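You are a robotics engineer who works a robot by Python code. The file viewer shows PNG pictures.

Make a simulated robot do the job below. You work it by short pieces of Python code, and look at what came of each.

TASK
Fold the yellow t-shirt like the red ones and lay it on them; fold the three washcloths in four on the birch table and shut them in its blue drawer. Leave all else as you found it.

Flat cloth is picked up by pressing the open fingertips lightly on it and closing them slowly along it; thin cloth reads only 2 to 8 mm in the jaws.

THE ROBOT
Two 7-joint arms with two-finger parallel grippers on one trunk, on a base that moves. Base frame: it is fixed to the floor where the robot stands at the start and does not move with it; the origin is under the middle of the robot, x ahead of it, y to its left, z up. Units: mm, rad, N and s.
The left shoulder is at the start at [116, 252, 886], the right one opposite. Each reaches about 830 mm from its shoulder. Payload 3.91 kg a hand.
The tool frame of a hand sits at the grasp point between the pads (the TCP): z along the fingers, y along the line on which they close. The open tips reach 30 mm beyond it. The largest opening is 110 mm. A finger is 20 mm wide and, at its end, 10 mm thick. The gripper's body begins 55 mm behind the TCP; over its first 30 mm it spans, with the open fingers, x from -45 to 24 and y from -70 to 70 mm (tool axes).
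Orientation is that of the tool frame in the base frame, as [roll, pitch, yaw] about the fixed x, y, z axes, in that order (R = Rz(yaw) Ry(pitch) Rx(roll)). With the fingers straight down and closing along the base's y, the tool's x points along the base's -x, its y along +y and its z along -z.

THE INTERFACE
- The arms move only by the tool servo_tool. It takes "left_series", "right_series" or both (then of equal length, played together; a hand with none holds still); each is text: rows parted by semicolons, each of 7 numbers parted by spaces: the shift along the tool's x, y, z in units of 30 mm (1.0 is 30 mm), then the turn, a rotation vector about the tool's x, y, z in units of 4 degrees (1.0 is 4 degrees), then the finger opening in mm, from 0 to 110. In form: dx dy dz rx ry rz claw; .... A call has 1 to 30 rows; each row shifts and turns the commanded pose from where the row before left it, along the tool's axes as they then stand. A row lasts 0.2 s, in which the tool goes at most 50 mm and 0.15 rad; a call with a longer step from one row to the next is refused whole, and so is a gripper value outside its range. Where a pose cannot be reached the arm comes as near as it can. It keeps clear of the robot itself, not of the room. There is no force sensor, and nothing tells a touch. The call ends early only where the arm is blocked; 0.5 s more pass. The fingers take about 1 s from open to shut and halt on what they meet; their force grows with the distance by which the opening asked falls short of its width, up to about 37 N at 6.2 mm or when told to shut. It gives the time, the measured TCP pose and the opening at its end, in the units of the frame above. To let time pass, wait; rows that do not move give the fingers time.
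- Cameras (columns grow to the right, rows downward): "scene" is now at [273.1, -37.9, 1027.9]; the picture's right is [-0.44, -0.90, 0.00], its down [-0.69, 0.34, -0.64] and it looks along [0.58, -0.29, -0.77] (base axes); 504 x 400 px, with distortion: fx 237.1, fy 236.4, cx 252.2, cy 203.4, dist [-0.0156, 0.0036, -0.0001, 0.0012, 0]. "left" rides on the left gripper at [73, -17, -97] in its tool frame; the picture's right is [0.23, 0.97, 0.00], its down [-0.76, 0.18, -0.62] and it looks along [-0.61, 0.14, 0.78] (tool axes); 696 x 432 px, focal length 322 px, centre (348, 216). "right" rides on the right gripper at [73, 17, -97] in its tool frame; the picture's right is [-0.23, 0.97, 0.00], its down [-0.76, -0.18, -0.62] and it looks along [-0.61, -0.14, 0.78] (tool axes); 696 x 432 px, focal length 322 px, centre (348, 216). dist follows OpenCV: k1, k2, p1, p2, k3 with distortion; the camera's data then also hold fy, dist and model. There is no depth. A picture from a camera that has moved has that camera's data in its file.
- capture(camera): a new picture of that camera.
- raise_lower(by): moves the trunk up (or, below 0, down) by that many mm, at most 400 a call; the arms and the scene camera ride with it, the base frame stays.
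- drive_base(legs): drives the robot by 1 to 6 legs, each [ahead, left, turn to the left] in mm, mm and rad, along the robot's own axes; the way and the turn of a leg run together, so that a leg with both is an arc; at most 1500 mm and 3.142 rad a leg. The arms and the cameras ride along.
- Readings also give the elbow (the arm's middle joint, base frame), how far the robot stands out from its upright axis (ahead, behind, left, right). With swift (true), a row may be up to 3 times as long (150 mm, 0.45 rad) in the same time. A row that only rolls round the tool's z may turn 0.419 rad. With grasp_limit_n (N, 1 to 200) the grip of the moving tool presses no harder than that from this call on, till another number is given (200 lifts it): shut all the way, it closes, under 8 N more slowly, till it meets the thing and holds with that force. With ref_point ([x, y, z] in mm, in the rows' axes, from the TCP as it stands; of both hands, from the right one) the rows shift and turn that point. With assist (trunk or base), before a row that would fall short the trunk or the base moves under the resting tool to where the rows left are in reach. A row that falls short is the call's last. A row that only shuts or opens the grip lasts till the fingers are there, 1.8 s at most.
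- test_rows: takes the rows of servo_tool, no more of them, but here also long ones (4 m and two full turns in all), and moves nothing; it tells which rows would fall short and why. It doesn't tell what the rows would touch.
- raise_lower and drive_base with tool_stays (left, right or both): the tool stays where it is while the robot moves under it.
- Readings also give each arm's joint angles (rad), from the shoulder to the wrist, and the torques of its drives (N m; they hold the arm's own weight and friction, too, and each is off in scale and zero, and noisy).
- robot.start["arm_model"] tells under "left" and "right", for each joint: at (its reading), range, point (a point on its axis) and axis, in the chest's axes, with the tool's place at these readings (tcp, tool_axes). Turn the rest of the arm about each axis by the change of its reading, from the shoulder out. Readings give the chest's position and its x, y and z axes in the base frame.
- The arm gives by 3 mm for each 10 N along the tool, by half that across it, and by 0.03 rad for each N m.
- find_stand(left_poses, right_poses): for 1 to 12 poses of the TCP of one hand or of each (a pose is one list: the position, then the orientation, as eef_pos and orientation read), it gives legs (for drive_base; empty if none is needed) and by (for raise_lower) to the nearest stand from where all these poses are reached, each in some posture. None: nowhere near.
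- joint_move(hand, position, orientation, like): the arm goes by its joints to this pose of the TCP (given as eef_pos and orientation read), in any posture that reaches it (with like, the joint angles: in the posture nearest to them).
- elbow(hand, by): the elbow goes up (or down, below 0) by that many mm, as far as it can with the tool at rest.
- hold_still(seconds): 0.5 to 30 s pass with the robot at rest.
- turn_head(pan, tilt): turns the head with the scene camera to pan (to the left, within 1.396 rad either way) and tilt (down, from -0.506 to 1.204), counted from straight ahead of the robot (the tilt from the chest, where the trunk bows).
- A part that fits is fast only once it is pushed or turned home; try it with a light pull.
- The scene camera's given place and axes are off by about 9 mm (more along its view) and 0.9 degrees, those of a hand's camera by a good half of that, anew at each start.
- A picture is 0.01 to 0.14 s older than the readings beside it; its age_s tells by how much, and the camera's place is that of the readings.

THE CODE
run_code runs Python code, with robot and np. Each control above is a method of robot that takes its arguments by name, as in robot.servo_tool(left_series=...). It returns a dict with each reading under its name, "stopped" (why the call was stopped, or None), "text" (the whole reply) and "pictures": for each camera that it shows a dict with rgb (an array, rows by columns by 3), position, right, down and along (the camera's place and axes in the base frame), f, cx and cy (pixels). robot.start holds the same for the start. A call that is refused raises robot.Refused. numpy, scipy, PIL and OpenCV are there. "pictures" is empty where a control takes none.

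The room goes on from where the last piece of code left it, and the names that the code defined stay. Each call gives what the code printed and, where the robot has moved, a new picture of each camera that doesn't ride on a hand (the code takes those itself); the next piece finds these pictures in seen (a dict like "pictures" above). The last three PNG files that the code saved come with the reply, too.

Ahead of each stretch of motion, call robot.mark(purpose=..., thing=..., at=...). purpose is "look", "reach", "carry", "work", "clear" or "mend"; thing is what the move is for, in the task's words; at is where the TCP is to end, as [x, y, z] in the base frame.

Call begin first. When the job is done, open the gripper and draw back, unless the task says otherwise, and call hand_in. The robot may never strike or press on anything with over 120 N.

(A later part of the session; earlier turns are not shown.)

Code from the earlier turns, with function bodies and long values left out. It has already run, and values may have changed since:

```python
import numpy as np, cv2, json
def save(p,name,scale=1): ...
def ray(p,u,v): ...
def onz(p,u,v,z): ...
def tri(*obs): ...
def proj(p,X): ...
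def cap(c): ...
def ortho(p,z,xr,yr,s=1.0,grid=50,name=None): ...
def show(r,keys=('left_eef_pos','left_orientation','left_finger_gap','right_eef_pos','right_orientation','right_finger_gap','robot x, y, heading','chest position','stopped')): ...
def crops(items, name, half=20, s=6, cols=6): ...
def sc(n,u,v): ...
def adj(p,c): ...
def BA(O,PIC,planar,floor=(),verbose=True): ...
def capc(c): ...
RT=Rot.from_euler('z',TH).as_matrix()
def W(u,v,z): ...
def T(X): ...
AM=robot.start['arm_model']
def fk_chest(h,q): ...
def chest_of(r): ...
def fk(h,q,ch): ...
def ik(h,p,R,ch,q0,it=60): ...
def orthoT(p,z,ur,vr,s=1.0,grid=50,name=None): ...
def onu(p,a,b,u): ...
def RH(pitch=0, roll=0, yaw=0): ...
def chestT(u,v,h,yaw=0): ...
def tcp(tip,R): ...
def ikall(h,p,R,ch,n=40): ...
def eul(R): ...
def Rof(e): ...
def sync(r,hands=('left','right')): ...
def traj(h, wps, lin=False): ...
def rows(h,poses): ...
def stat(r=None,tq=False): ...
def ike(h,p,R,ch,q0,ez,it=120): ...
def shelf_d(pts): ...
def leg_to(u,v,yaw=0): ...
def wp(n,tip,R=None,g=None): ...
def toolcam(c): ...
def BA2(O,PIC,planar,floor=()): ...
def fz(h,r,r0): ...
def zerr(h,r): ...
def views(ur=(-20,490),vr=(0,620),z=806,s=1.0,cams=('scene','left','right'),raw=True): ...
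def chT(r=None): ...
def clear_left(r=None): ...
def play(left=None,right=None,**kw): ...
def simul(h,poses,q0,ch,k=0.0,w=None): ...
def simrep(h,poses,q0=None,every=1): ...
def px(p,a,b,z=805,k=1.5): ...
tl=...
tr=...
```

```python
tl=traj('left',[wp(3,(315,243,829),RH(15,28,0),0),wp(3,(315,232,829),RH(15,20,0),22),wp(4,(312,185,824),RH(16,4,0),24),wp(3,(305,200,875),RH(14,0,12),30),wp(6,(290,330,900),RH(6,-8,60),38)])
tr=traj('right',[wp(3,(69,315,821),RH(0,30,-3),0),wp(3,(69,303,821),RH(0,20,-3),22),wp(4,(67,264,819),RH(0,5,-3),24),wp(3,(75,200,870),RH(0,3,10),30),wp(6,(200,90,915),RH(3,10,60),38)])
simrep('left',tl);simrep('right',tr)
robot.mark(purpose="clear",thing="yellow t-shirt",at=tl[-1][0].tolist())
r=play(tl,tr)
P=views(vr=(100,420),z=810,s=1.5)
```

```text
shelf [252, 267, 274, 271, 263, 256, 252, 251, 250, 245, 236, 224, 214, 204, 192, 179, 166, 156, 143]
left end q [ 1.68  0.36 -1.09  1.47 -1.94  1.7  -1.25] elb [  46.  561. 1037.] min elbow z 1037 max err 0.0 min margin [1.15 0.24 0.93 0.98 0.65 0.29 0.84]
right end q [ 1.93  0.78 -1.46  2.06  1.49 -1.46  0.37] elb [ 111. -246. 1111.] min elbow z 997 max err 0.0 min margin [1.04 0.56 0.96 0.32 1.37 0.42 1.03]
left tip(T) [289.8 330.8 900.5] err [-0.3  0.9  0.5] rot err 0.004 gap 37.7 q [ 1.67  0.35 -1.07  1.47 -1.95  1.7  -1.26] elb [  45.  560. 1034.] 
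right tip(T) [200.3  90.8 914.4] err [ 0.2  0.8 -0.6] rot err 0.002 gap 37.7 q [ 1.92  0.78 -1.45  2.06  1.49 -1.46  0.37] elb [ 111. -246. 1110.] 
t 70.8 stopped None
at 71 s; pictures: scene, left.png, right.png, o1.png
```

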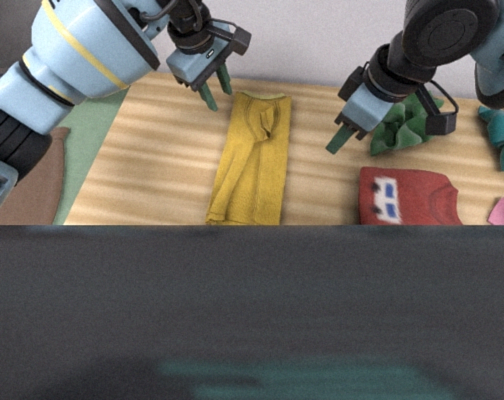

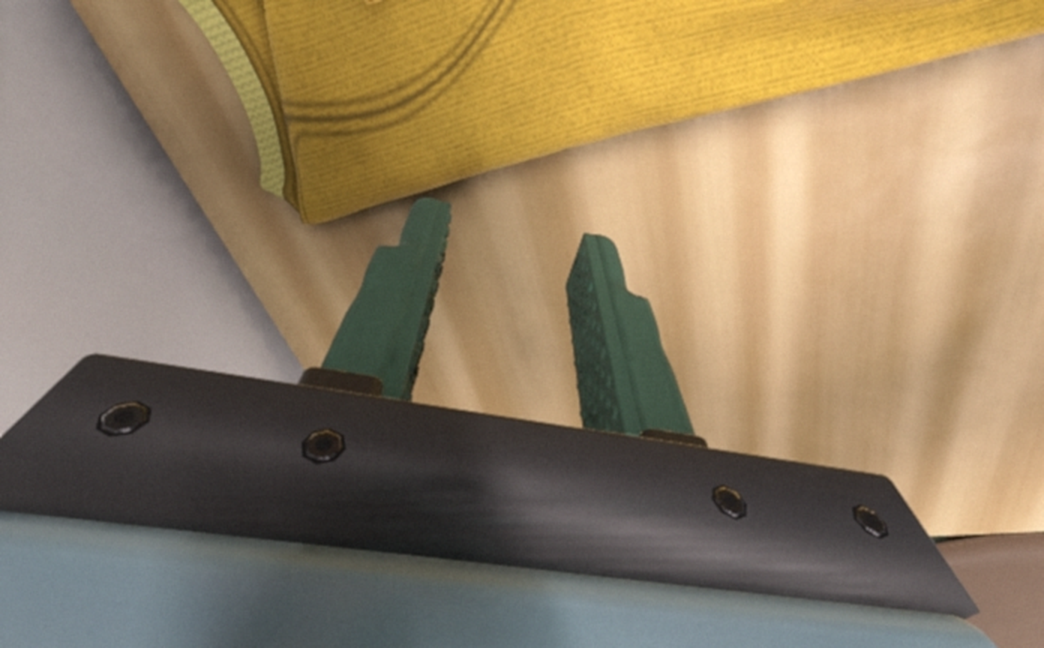

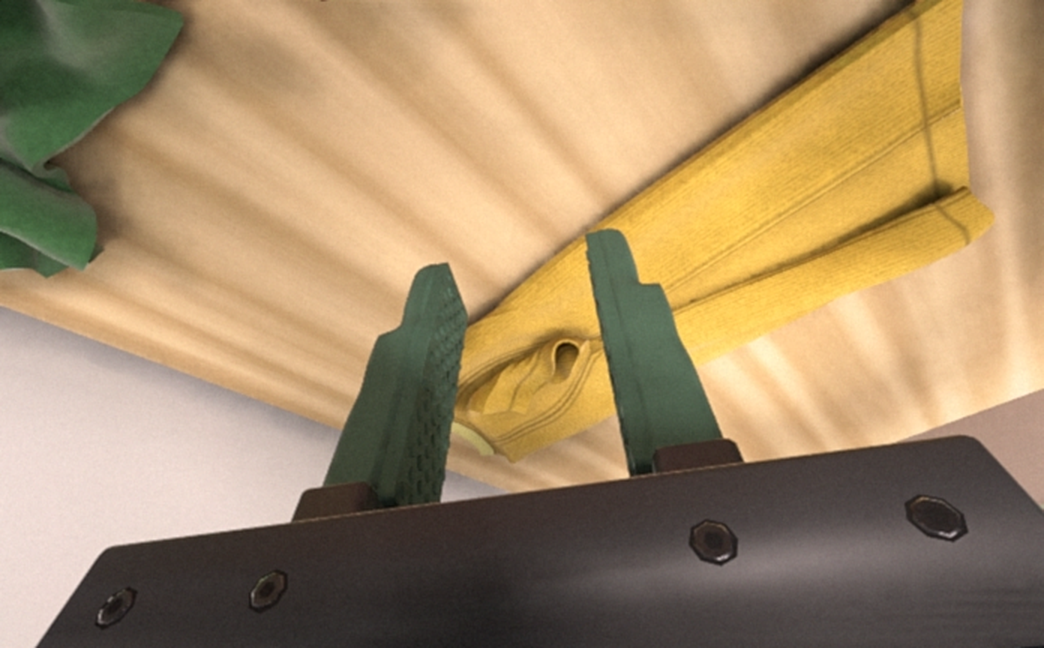

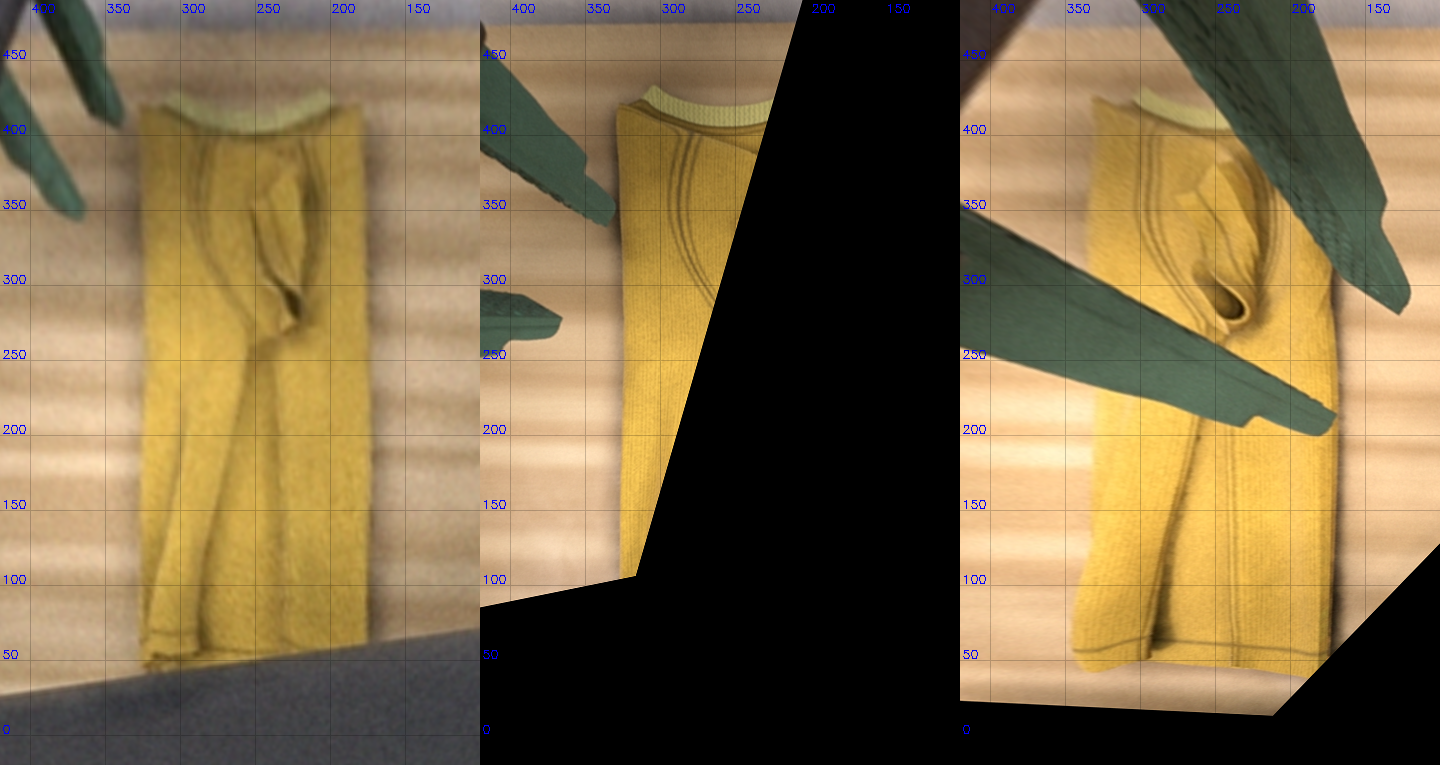

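```python
tl=traj('left',[wp(3,(315,305,850),RH(2,-10,80),20),wp(2,(320,283,823),RH(0,-12,88),20),wp(7,(320,182,823),RH(0,-12,90),20),wp(3,(325,215,875),RH(0,-14,90),30),wp(3,(340,300,880),RH(0,-18,90),40)])
tr=traj('right',[wp(5,(90,330,870),RH(0,5,75),20),wp(2,(78,347,819),RH(0,0,85),20),wp(7,(78,243,816),RH(0,-4,90),20),wp(4,(110,150,880),RH(0,5,90),34)])
simrep('left',tl);simrep('right',tr);play(tl,tr,test=True)
```

```text
shelf [157, 170, 182, 195, 206, 213, 223, 234, 246, 257, 265, 268, 261, 246, 232, 218, 201, 182]
left end q [ 1.67  0.16 -0.96  1.02 -1.91  1.64 -1.  ] elb [  66.  500. 1035.] min elbow z 1010 max err 0.0 min margin [1.28 0.29 1.47 0.83 0.82 0.32 1.83]
right end q [ 1.96  0.55 -1.61  2.18  1.45 -1.46  0.21] elb [ 143. -176. 1111.] min elbow z 1071 max err 0.0 min margin [1.01 0.27 0.84 0.33 1.4  0.48 2.37]
every row is in reach
at 71 s; pictures: scene
```

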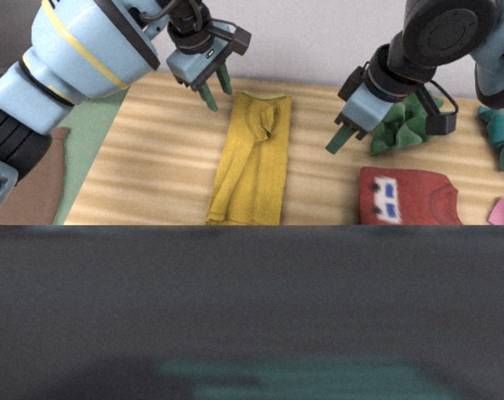

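```python
robot.mark(purpose="work",thing="yellow t-shirt",at=tl[11][0].tolist())
r=play(left=tl)
P=views(vr=(100,420),z=810,s=1.5)
```

```text
left tip(T) [340.3 301.4 879.9] err [ 0.   1.4 -0.1] rot err 0.005 gap 39.7 q [ 1.68  0.17 -0.97  1.02 -1.9   1.63 -1.  ] elb [  66.  502. 1036.] 
right tip(T) [200.1  90.4 914.5] err [ 0.1  0.5 -0.5] rot err 0.004 gap 37.7 q [ 1.92  0.78 -1.45  2.06  1.49 -1.46  0.37] elb [ 111. -246. 1110.] 
t 74.9 stopped None
at 75 s; pictures: scene, left.png, right.png, o1.png
```

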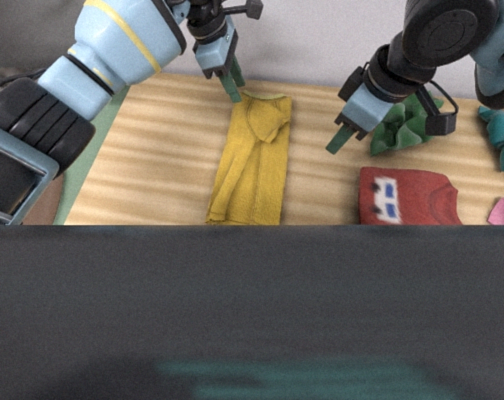

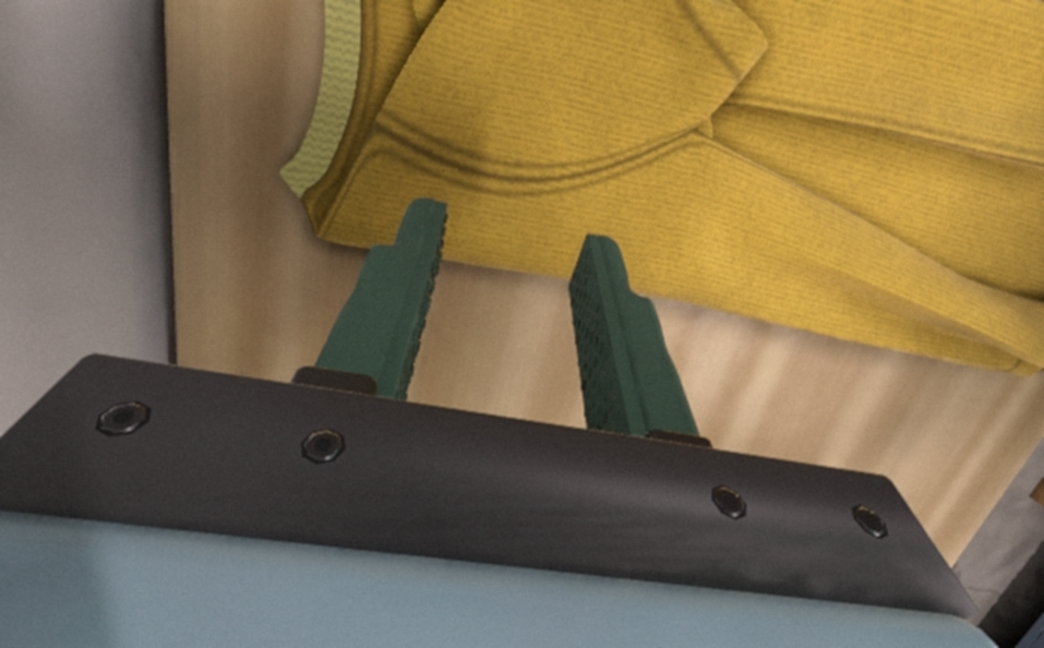

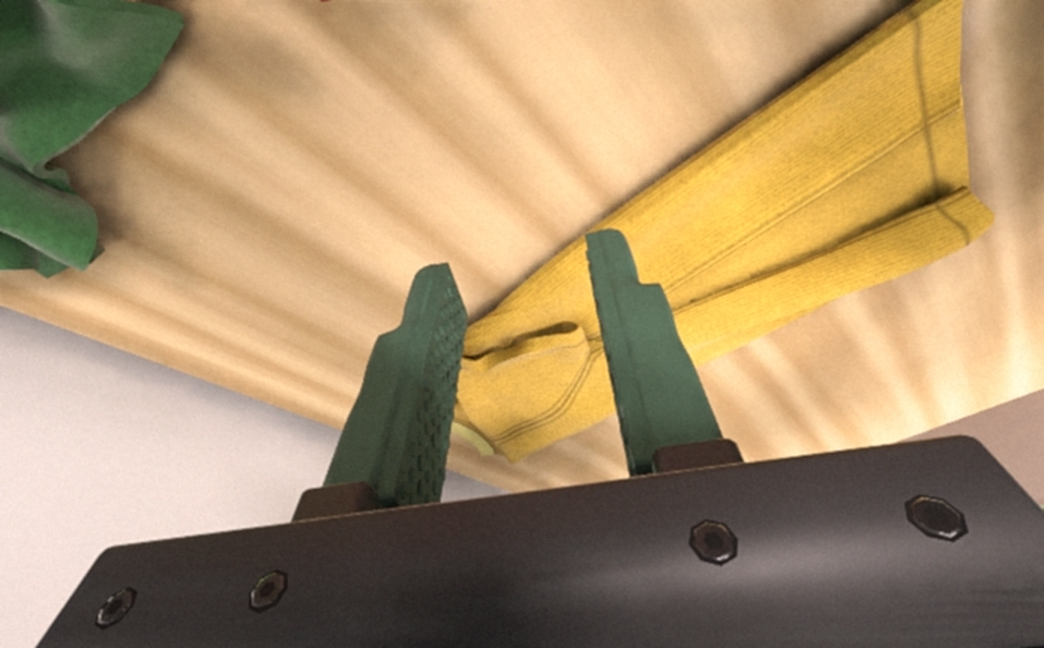

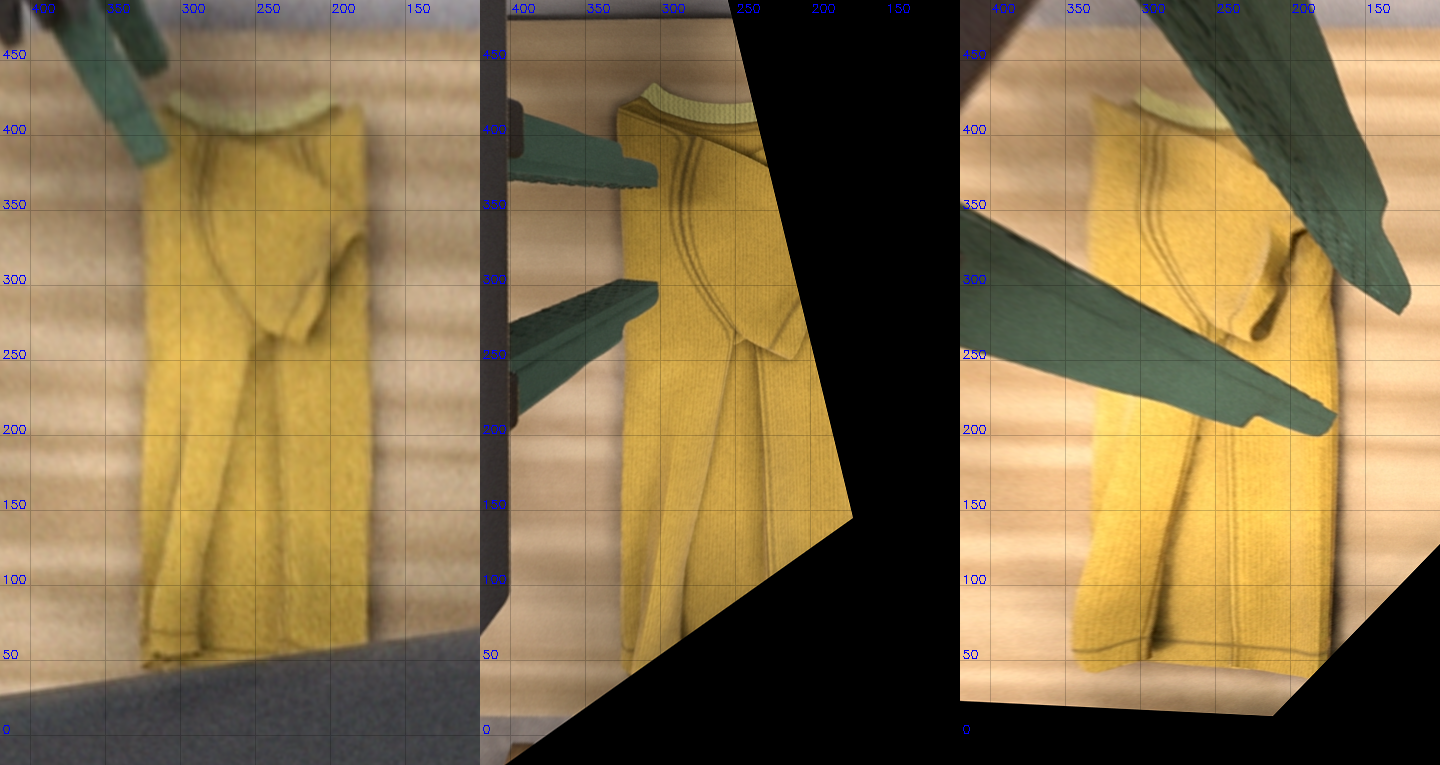

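```python
tr=traj('right',[wp(5,(90,325,865),RH(0,8,75),20),wp(2,(78,345,819),RH(0,6,85),20),wp(7,(78,243,816),RH(0,0,90),20),wp(5,(200,150,885),RH(0,8,90),38)])
play(right=tr,test=True)
robot.mark(purpose="work",thing="yellow t-shirt",at=tr[13][0].tolist())
r=play(right=tr)
P=views(vr=(100,420),z=810,s=1.5)
```

```text
every row is in reach
left tip(T) [340.5 300.7 880.3] err [0.3 0.7 0.3] rot err 0.004 gap 39.7 q [ 1.68  0.17 -0.97  1.02 -1.9   1.63 -0.99] elb [  66.  503. 1035.] 
right tip(T) [200.7 150.4 885.5] err [0.6 0.4 0.5] rot err 0.003 gap 38.0 q [ 1.96  0.57 -1.58  1.91  1.51 -1.4  -0.1 ] elb [ 141. -184. 1113.] 
t 79.5 stopped None
at 79 s; pictures: scene, left.png, right.png, o1.png
```

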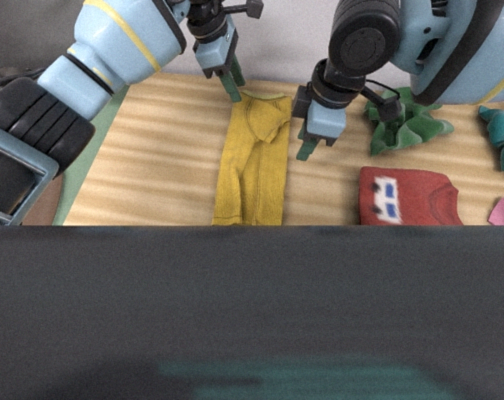

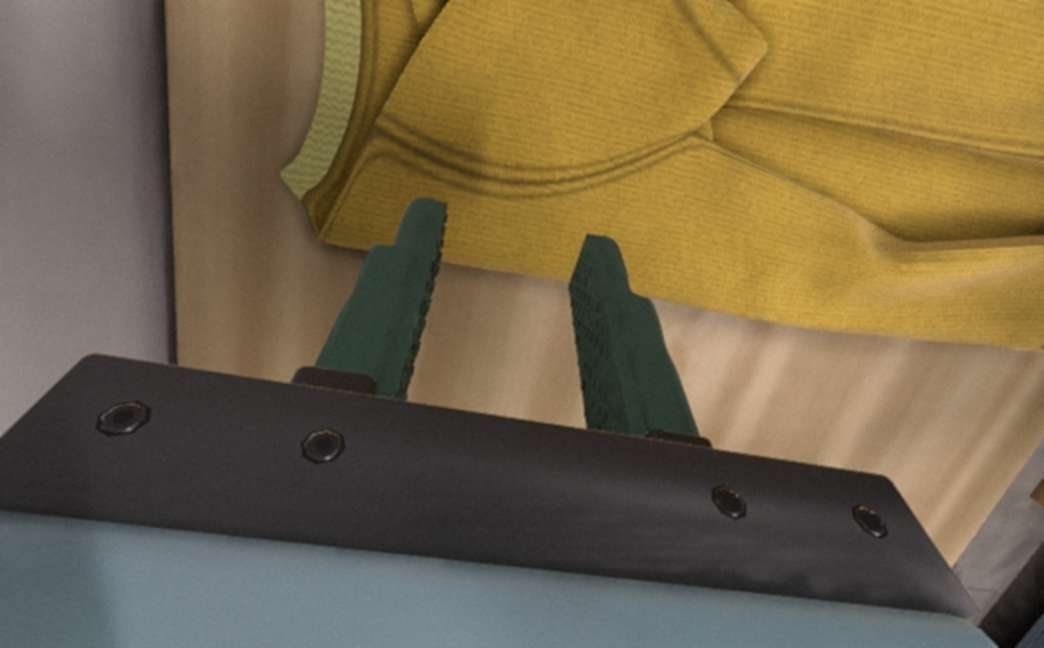

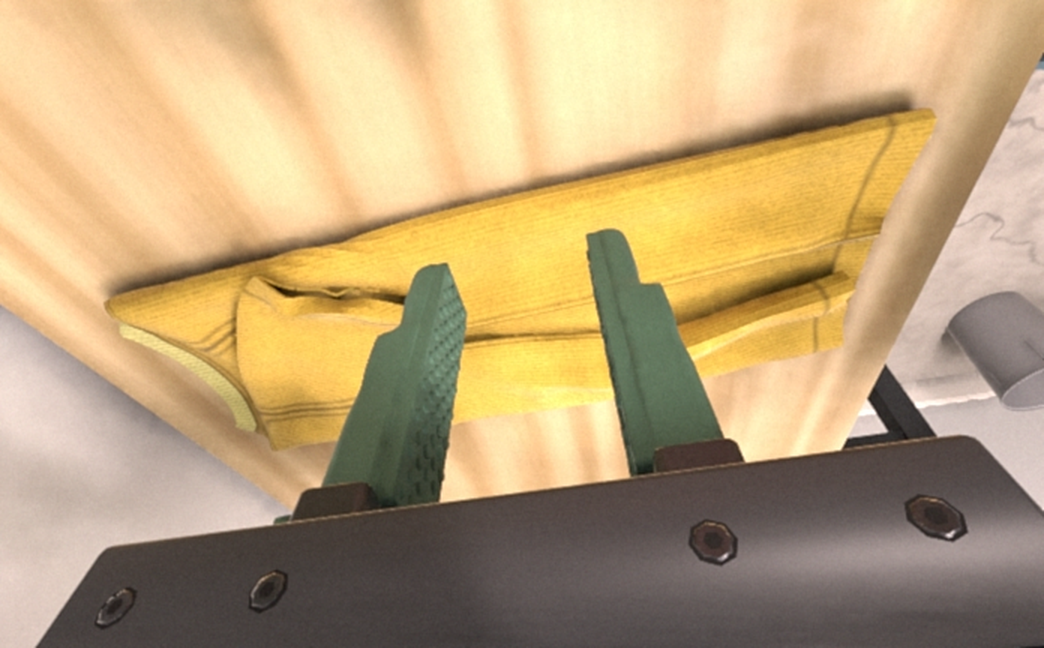

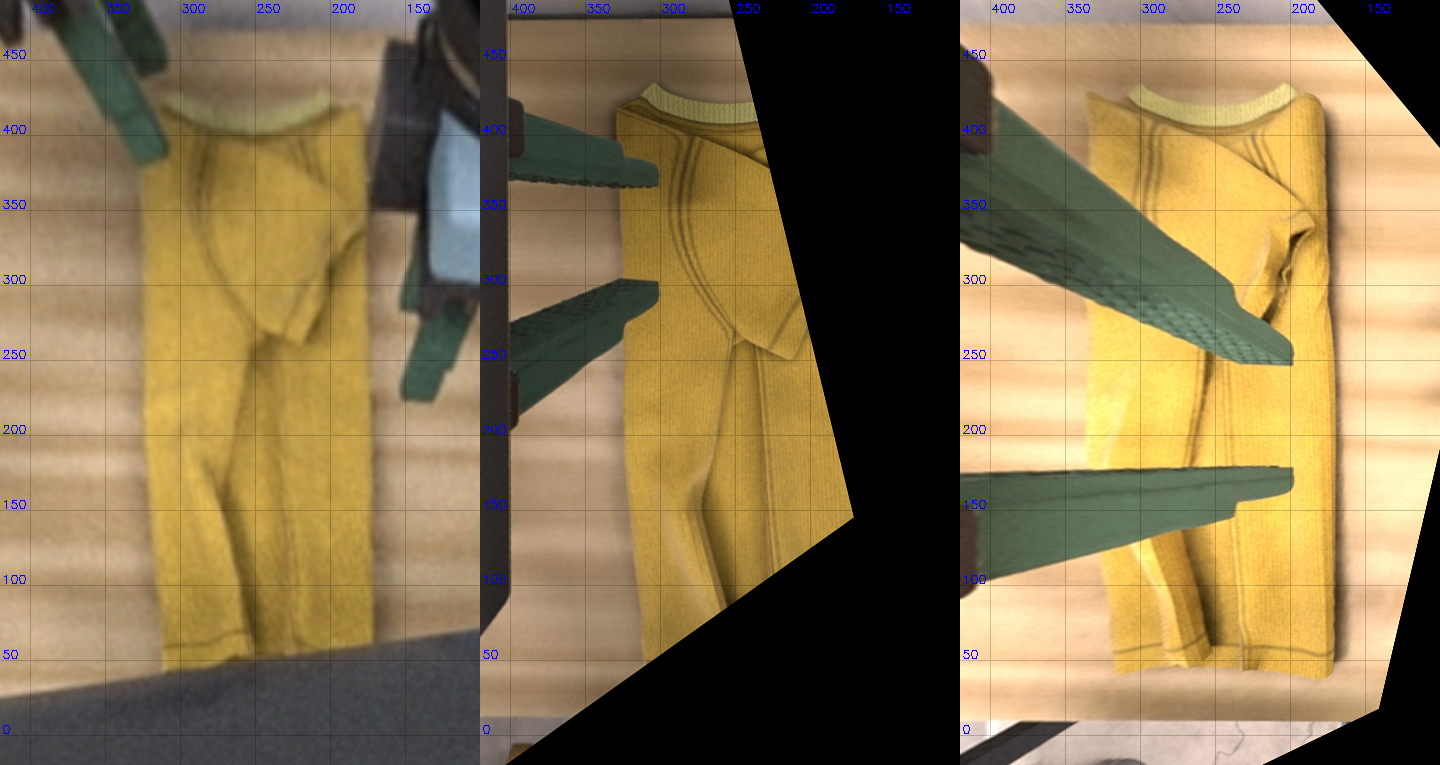

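```python
print('bin',px(P['right'],985,320,0),px(P['right'],1025,390,280))
def chest_at(u,v,yaw):
    c,C=chestT(u,v,250,yaw);return W(*c),RT@C
def halfpath(h,v,rol):
    return [wp(5,(385,v,830),RH(0,rol,90),38),wp(2,(385,v,808),RH(0,rol,90),38),wp(2,(368,v,808),RH(0,rol,90),0),wp(3,(325,v,872),RH(3,rol,90),0),wp(3,(240,v-2,912),RH(8,rol,90),0),wp(3,(160,v-5,880),RH(12,rol,90),0),wp(3,(117,v-7,830),RH(14,rol,90),0),wp(4,(80,v-7,850),RH(5,rol,90),30)]
for st in [(-255,150,0.05),(-245,140,0.05),(-255,130,0.08),(-250,160,0.08)]:
    ch=chest_at(*st);print(st)
    for h,v,rol in(('left',307,-10),('right',192,22)):
        t=traj(h,halfpath(h,v,rol));o=simul(h,t,r[h+'_joint angles'],ch);rg=np.array(AM[h]['range'])
        print('  ',h,'err',round(max(x[2] for x in o),1),'margin',np.min([np.minimum(x[0]-rg[:,0],rg[:,1]-x[0]) for x in o],0).round(2),'shelf',min(round(shelf_d(x[1])) for x in o),'min elbow z',round(min(x[1][3][2] for x in o)))
```

```text
bin [-995.3 1421.7    0. ] [-895.2 1371.   280. ]
(-255, 150, 0.05)
   left err 0.0 margin [1.3  0.63 1.5  0.08 0.6  0.22 1.93] shelf 148 min elbow z 953
   right err 0.0 margin [1.02 0.48 0.84 0.23 1.23 0.67 2.12] shelf 527 min elbow z 1053
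(-245, 140, 0.05)
   left err 0.0 margin [1.33 0.68 1.52 0.04 0.6  0.22 1.96] shelf 147 min elbow z 955
   right err 0.0 margin [1.02 0.49 0.83 0.23 1.24 0.67 2.18] shelf 527 min elbow z 1052
(-255, 130, 0.08)
   left err 0.0 margin [1.29 0.61 1.52 0.09 0.63 0.23 1.88] shelf 158 min elbow z 957
   right err 0.0 margin [1.01 0.49 0.84 0.26 1.24 0.67 2.16] shelf 527 min elbow z 1053
(-250, 160, 0.08)
   left err 0.0 margin [1.29 0.57 1.46 0.1  0.59 0.21 1.94] shelf 147 min elbow z 947
   right err 0.0 margin [1.02 0.6  0.84 0.17 1.23 0.67 2.19] shelf 527 min elbow z 1051
at 79 s; pictures: none, as the robot has not moved
```

```python
robot.mark(purpose="reach",thing="yellow t-shirt",at=W(385,307,865).tolist())
r=robot.drive_base(legs=[leg_to(-252,155,0.06)]);sync(r);stat(r)
tl=traj('left',[wp(3,(378,298,865),RH(0,-12,90),38),wp(3,(385,307,835),RH(0,-10,90),38)])
tr=traj('right',[wp(4,(360,170,865),RH(0,20,90),38),wp(2,(385,192,835),RH(0,22,90),38)])
simrep('left',tl);simrep('right',tr);play(tl,tr,test=True)
```

```text
left tip(T) [369.6 241.  879.6] err [0. 0. 0.] rot err 0.0 gap 39.7 q [ 1.68  0.17 -0.97  1.02 -1.9   1.63 -0.99] elb [ 111.  463. 1035.] 
right tip(T) [218.5 101.9 884.3] err [0. 0. 0.] rot err 0.0 gap 38.0 q [ 1.96  0.57 -1.58  1.91  1.5  -1.4  -0.09] elb [ 133. -226. 1113.] 
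t 80.7 stopped None
shelf [194, 186, 184, 186, 189, 193]
left end q [ 1.67  0.22 -1.03  0.95 -1.98  1.6  -1.03] elb [ 108.  479. 1030.] min elbow z 1030 max err 0.0 min margin [1.29 0.61 1.53 0.91 0.88 0.35 1.97]
right end q [ 1.83  0.17 -1.47  0.94  1.64 -1.22 -0.8 ] elb [ 157.  -96. 1068.] min elbow z 1068 max err 0.0 min margin [1.03 0.57 1.02 0.81 1.22 0.66 2.2 ]
every row is in reach
at 81 s; pictures: scene
```

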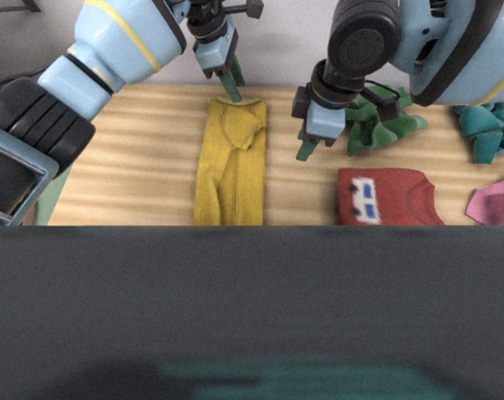

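```python
r=play(tl,tr)
P=views(ur=(250,490),vr=(140,360),z=809,s=2.5,cams=('left','right'))
```

```text
left tip(T) [384.6 306.4 835.2] err [-0.2 -0.5  0.2] rot err 0.005 gap 38.8 q [ 1.67  0.22 -1.04  0.94 -1.97  1.6  -1.03] elb [ 108.  479. 1031.] 
right tip(T) [383.7 192.2 835.2] err [-1.3  0.2  0.3] rot err 0.005 gap 38.0 q [ 1.82  0.17 -1.45  0.94  1.62 -1.23 -0.8 ] elb [ 156.  -95. 1066.] 
t 82.5 stopped None
at 82 s; pictures: scene, left.png, right.png, o1.png
```

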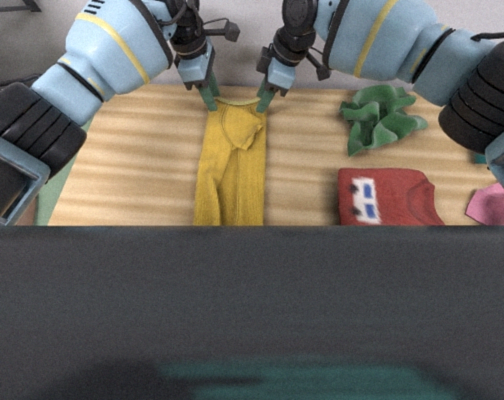

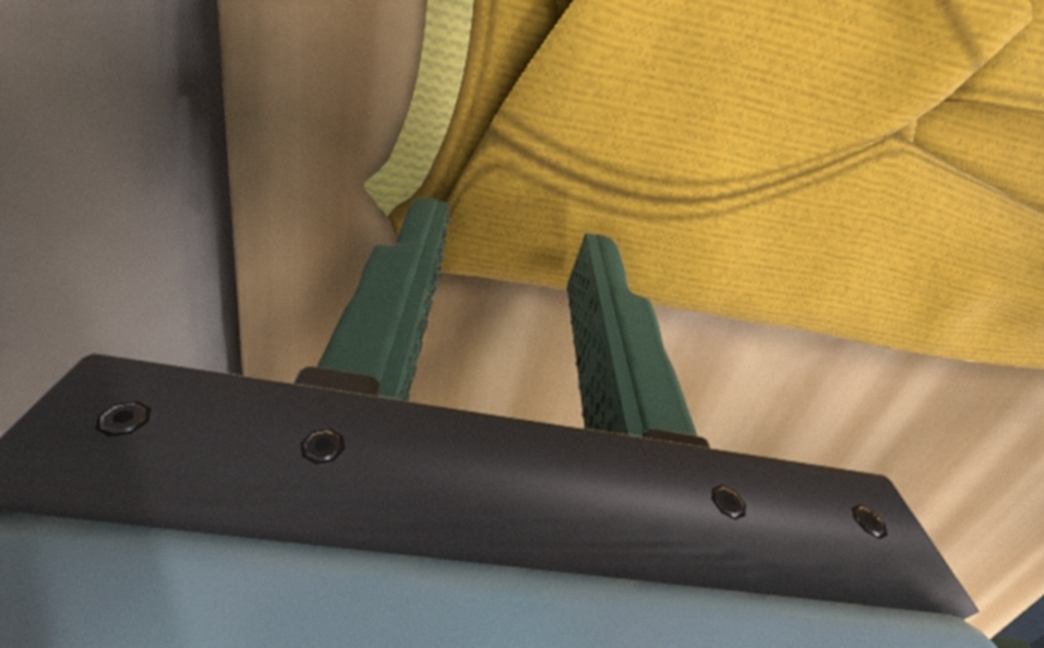

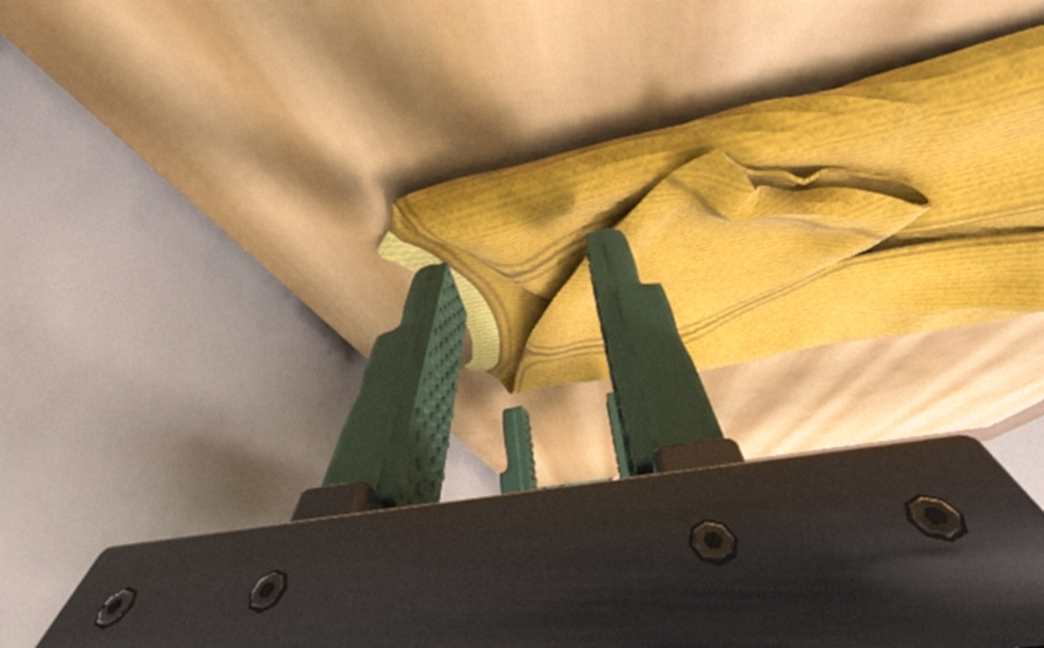

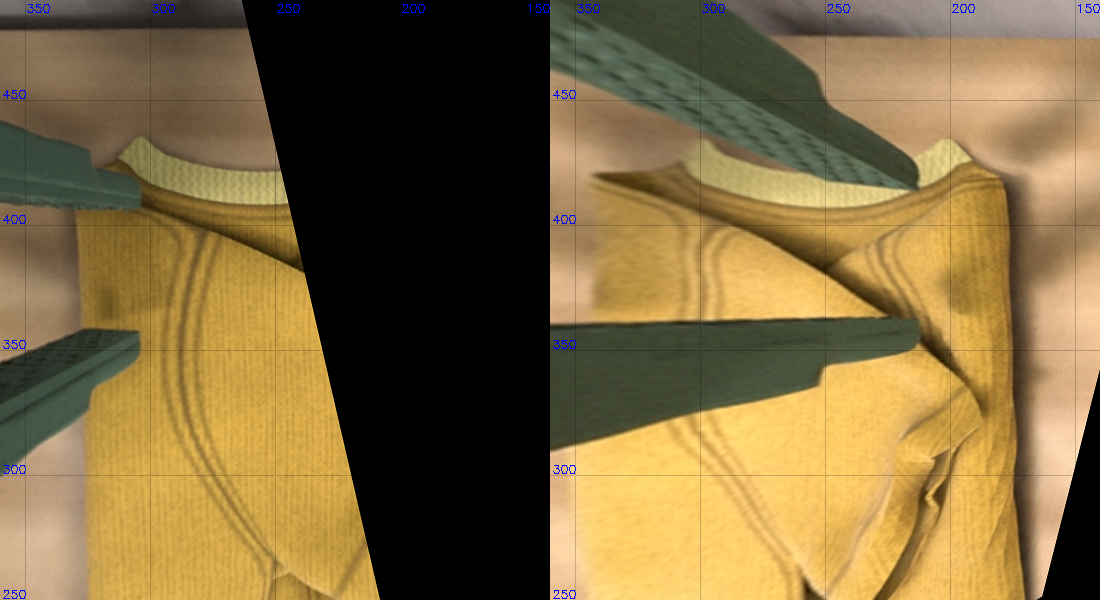

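```python
RL=RH(0,-10,90);RR=RH(0,20,90)
robot.mark(purpose="reach",thing="yellow t-shirt",at=W(382,316,840).tolist())
r=play(traj('left',[wp(3,(382,311,809),RL,42)]),traj('right',[wp(3,(386,196,808.5),RR,42)]))
```

```text
left tip(T) [381.7 310.6 811.4] err [-0.4 -0.3  2.4] rot err 0.008 gap 43.6 q [ 1.63  0.23 -1.06  0.94 -1.98  1.56 -1.05] elb [ 103.  482. 1020.] 
right tip(T) [384.4 196.7 810.6] err [-1.7  0.6  2.1] rot err 0.003 gap 40.9 q [ 1.79  0.12 -1.47  0.86  1.59 -1.22 -0.82] elb [ 153.  -79. 1056.] 
t 84.0 stopped None
at 84 s; pictures: scene
```

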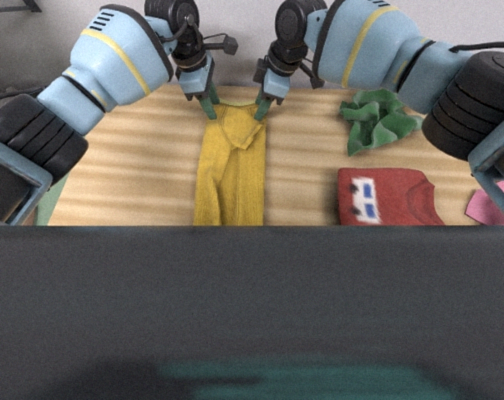

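```python
robot.mark(purpose="work",thing="yellow t-shirt",at=W(382,316,840).tolist())
r=play(traj('left',[wp(9,(381,311,809),RL,0),wp(1,(381,311,809),RL,0)],lin=True),traj('right',[wp(9,(385,196,808.5),RR,0),wp(1,(385,196,808.5),RR,0)],lin=True))
P=views(ur=(30,490),vr=(140,360),z=809,s=2)
```

```text
left tip(T) [380.6 310.6 811.4] err [-0.5 -0.2  2.4] rot err 0.008 gap 6.1 q [ 1.63  0.23 -1.06  0.95 -1.98  1.56 -1.04] elb [ 102.  483. 1019.] 
right tip(T) [384.2 197.  810.7] err [-0.8  0.9  2.2] rot err 0.004 gap 3.2 q [ 1.79  0.11 -1.46  0.86  1.59 -1.22 -0.83] elb [ 153.  -77. 1056.] 
t 92.6 stopped None
at 93 s; pictures: scene, left.png, right.png, o1.png
```

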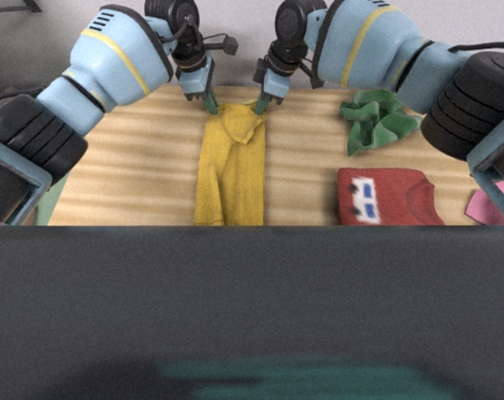

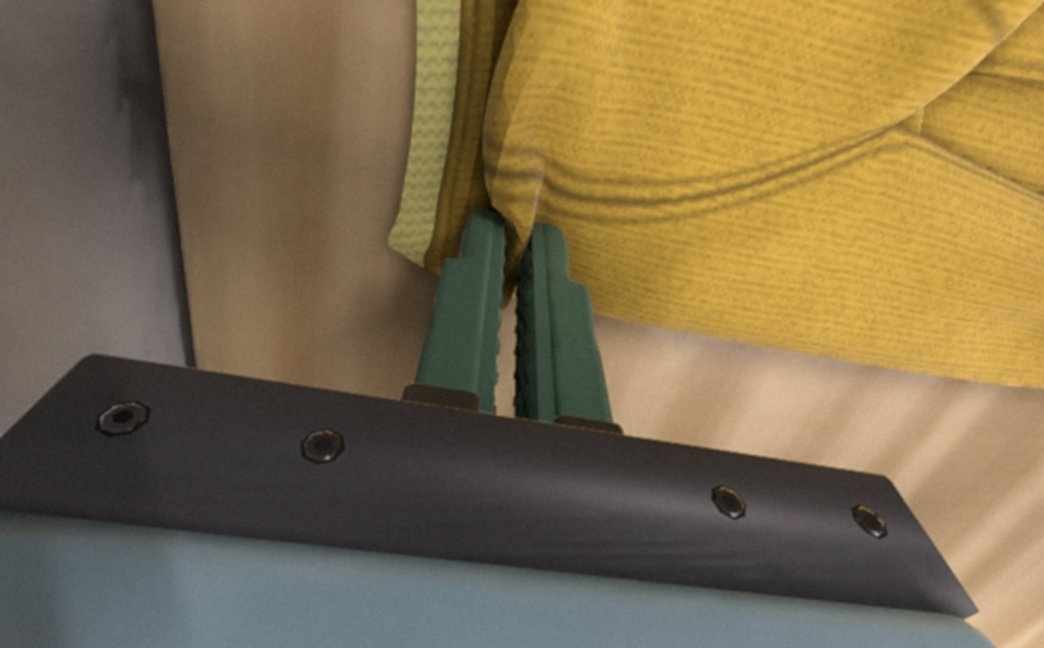

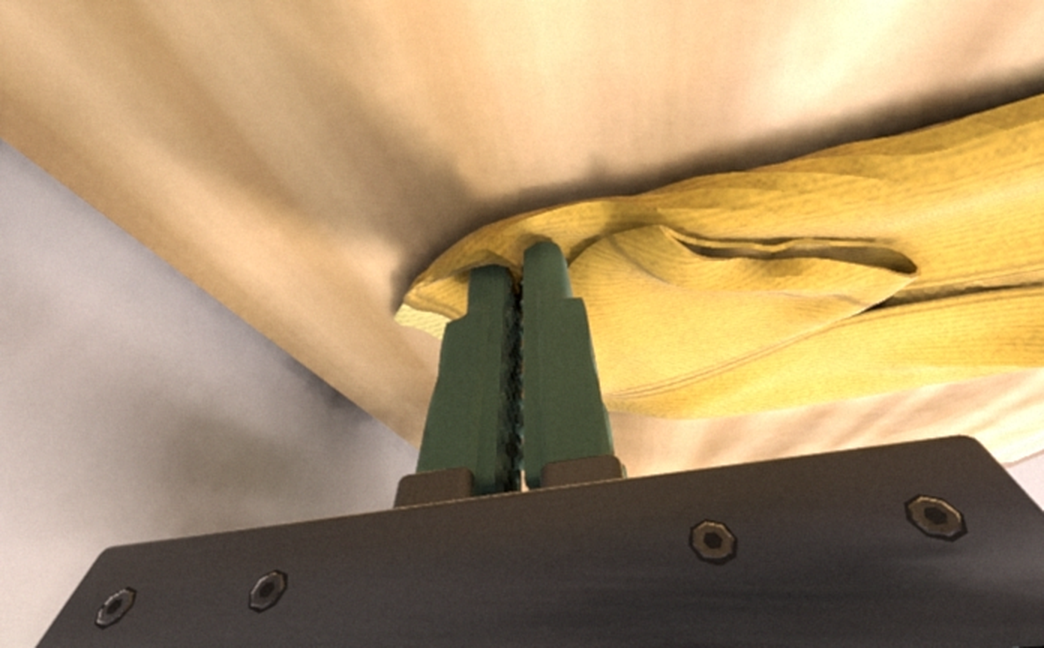

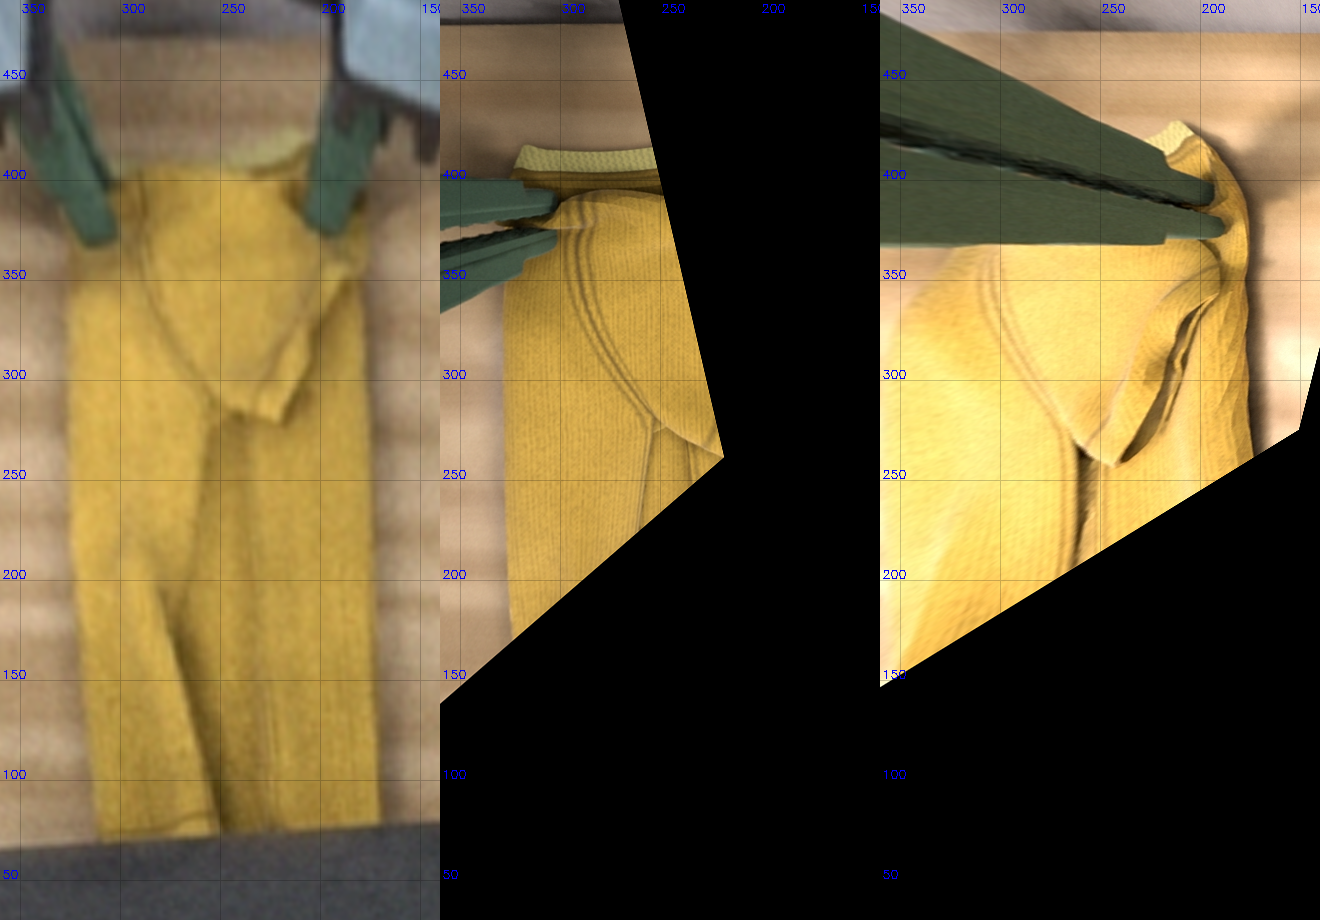

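```python
def hp(v,rol): return [wp(3,(345,v,862),RH(2,rol,90),0),wp(4,(252,v-3,918),RH(8,rol,90),0),wp(4,(160,v-6,880),RH(12,rol,90),0),wp(3,(118,v-8,832),RH(14,rol,90),0)]
tl=traj('left',hp(311,-10));tr=traj('right',hp(195,20))
simrep('left',tl);simrep('right',tr);play(tl,tr,test=True)
robot.mark(purpose="work",thing="yellow t-shirt",at=tl[-1][0].tolist())
r=play(tl[:7],tr[:7])
save(capc('left'),'left.png',1.5);save(capc('right'),'right.png',1.5);save(capc('scene'),'scene.png',2)
```

```text
shelf [184, 173, 163, 153, 145, 139, 138, 141, 148, 158, 169, 180, 193, 207]
left end q [ 1.25  0.72 -1.1   2.38 -2.25  1.68 -0.21] elb [-18. 625. 957.] min elbow z 957 max err 0.0 min margin [1.33 0.67 1.47 0.13 0.61 0.23 2.02]
right end q [ 1.78  0.44 -1.7   2.26  0.88 -1.3   0.43] elb [ 137. -185. 1053.] min elbow z 1053 max err 0.0 min margin [1.02 0.57 0.86 0.26 1.29 0.71 2.26]
every row is in reach
left tip(T) [251.6 308.1 918.8] err [-0.3  0.2  0.8] rot err 0.003 gap 4.8 q [ 1.59  0.56 -1.    1.87 -1.91  1.75 -0.49] elb [  60.  585. 1023.] 
right tip(T) [251.5 191.6 918.5] err [-0.5 -0.5  0.5] rot err 0.003 gap 3.2 q [ 1.97  0.44 -1.53  1.81  1.42 -1.23 -0.1 ] elb [ 148. -183. 1116.] 
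t 94.5 stopped None
at 95 s; pictures: scene, left.png, right.png, scene.png
```

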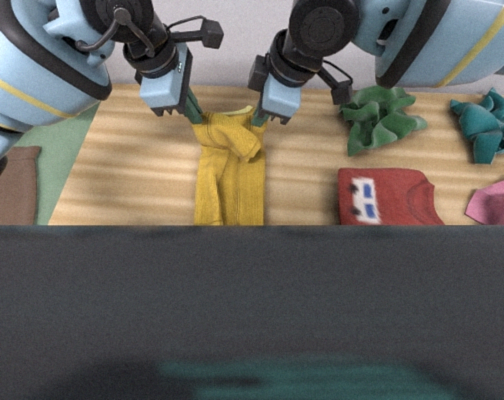

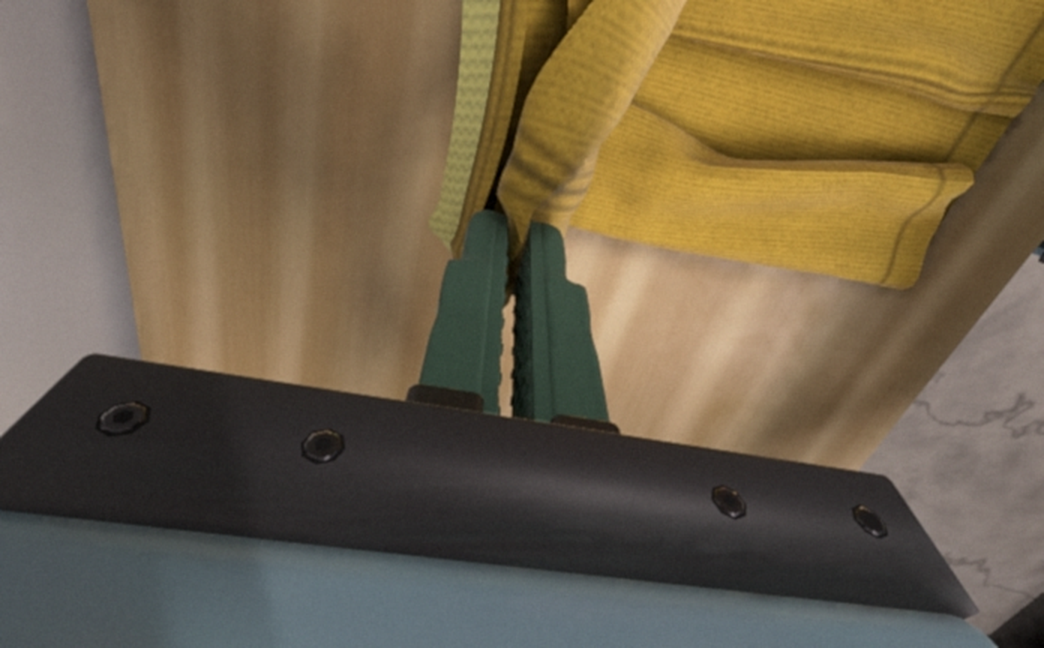

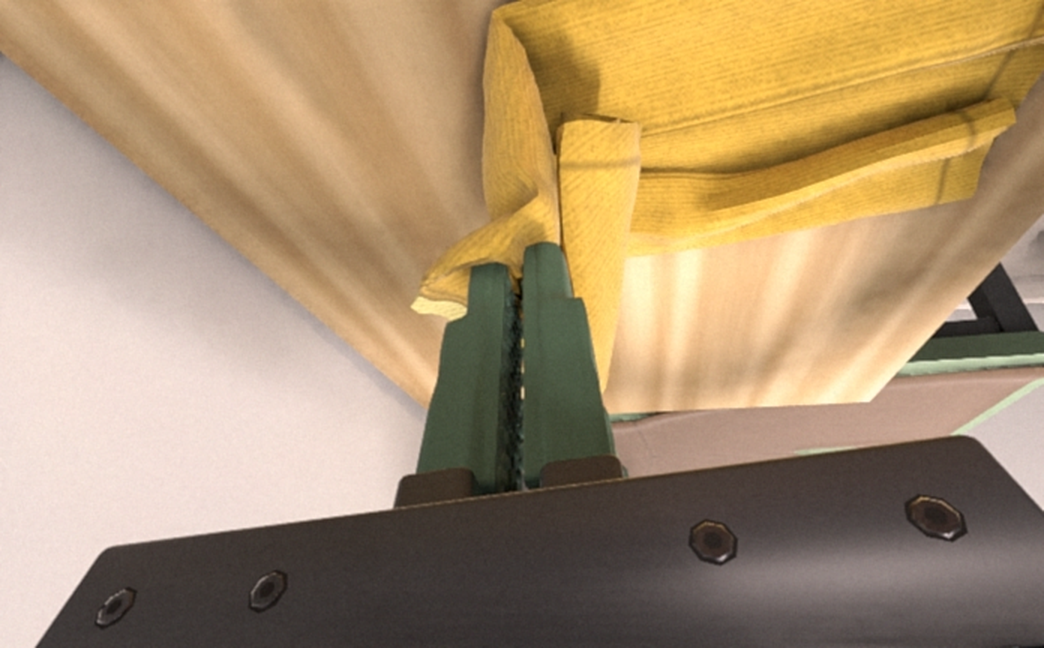

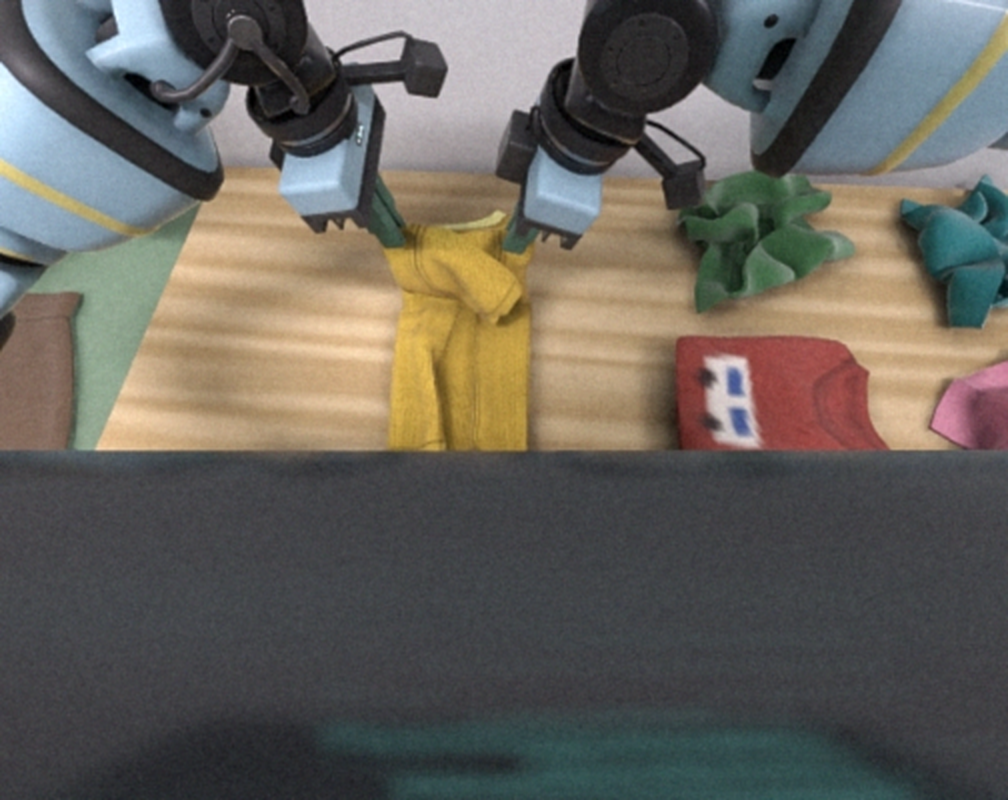

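```python
r=play(tl[7:],tr[7:])
P=views(ur=(0,330),vr=(120,380),z=820,s=2)
```

```text
left tip(T) [117.2 302.4 832.5] err [-0.8 -0.5  0.4] rot err 0.007 gap 4.7 q [ 1.29  0.74 -1.14  2.39 -2.24  1.65 -0.19] elb [-14. 630. 966.] 
right tip(T) [117.1 188.  833. ] err [-0.9  0.8  0.9] rot err 0.005 gap 3.2 q [ 1.8   0.44 -1.72  2.26  0.89 -1.28  0.44] elb [ 139. -184. 1059.] 
t 96.8 stopped None
at 97 s; pictures: scene, left.png, right.png, o1.png
```

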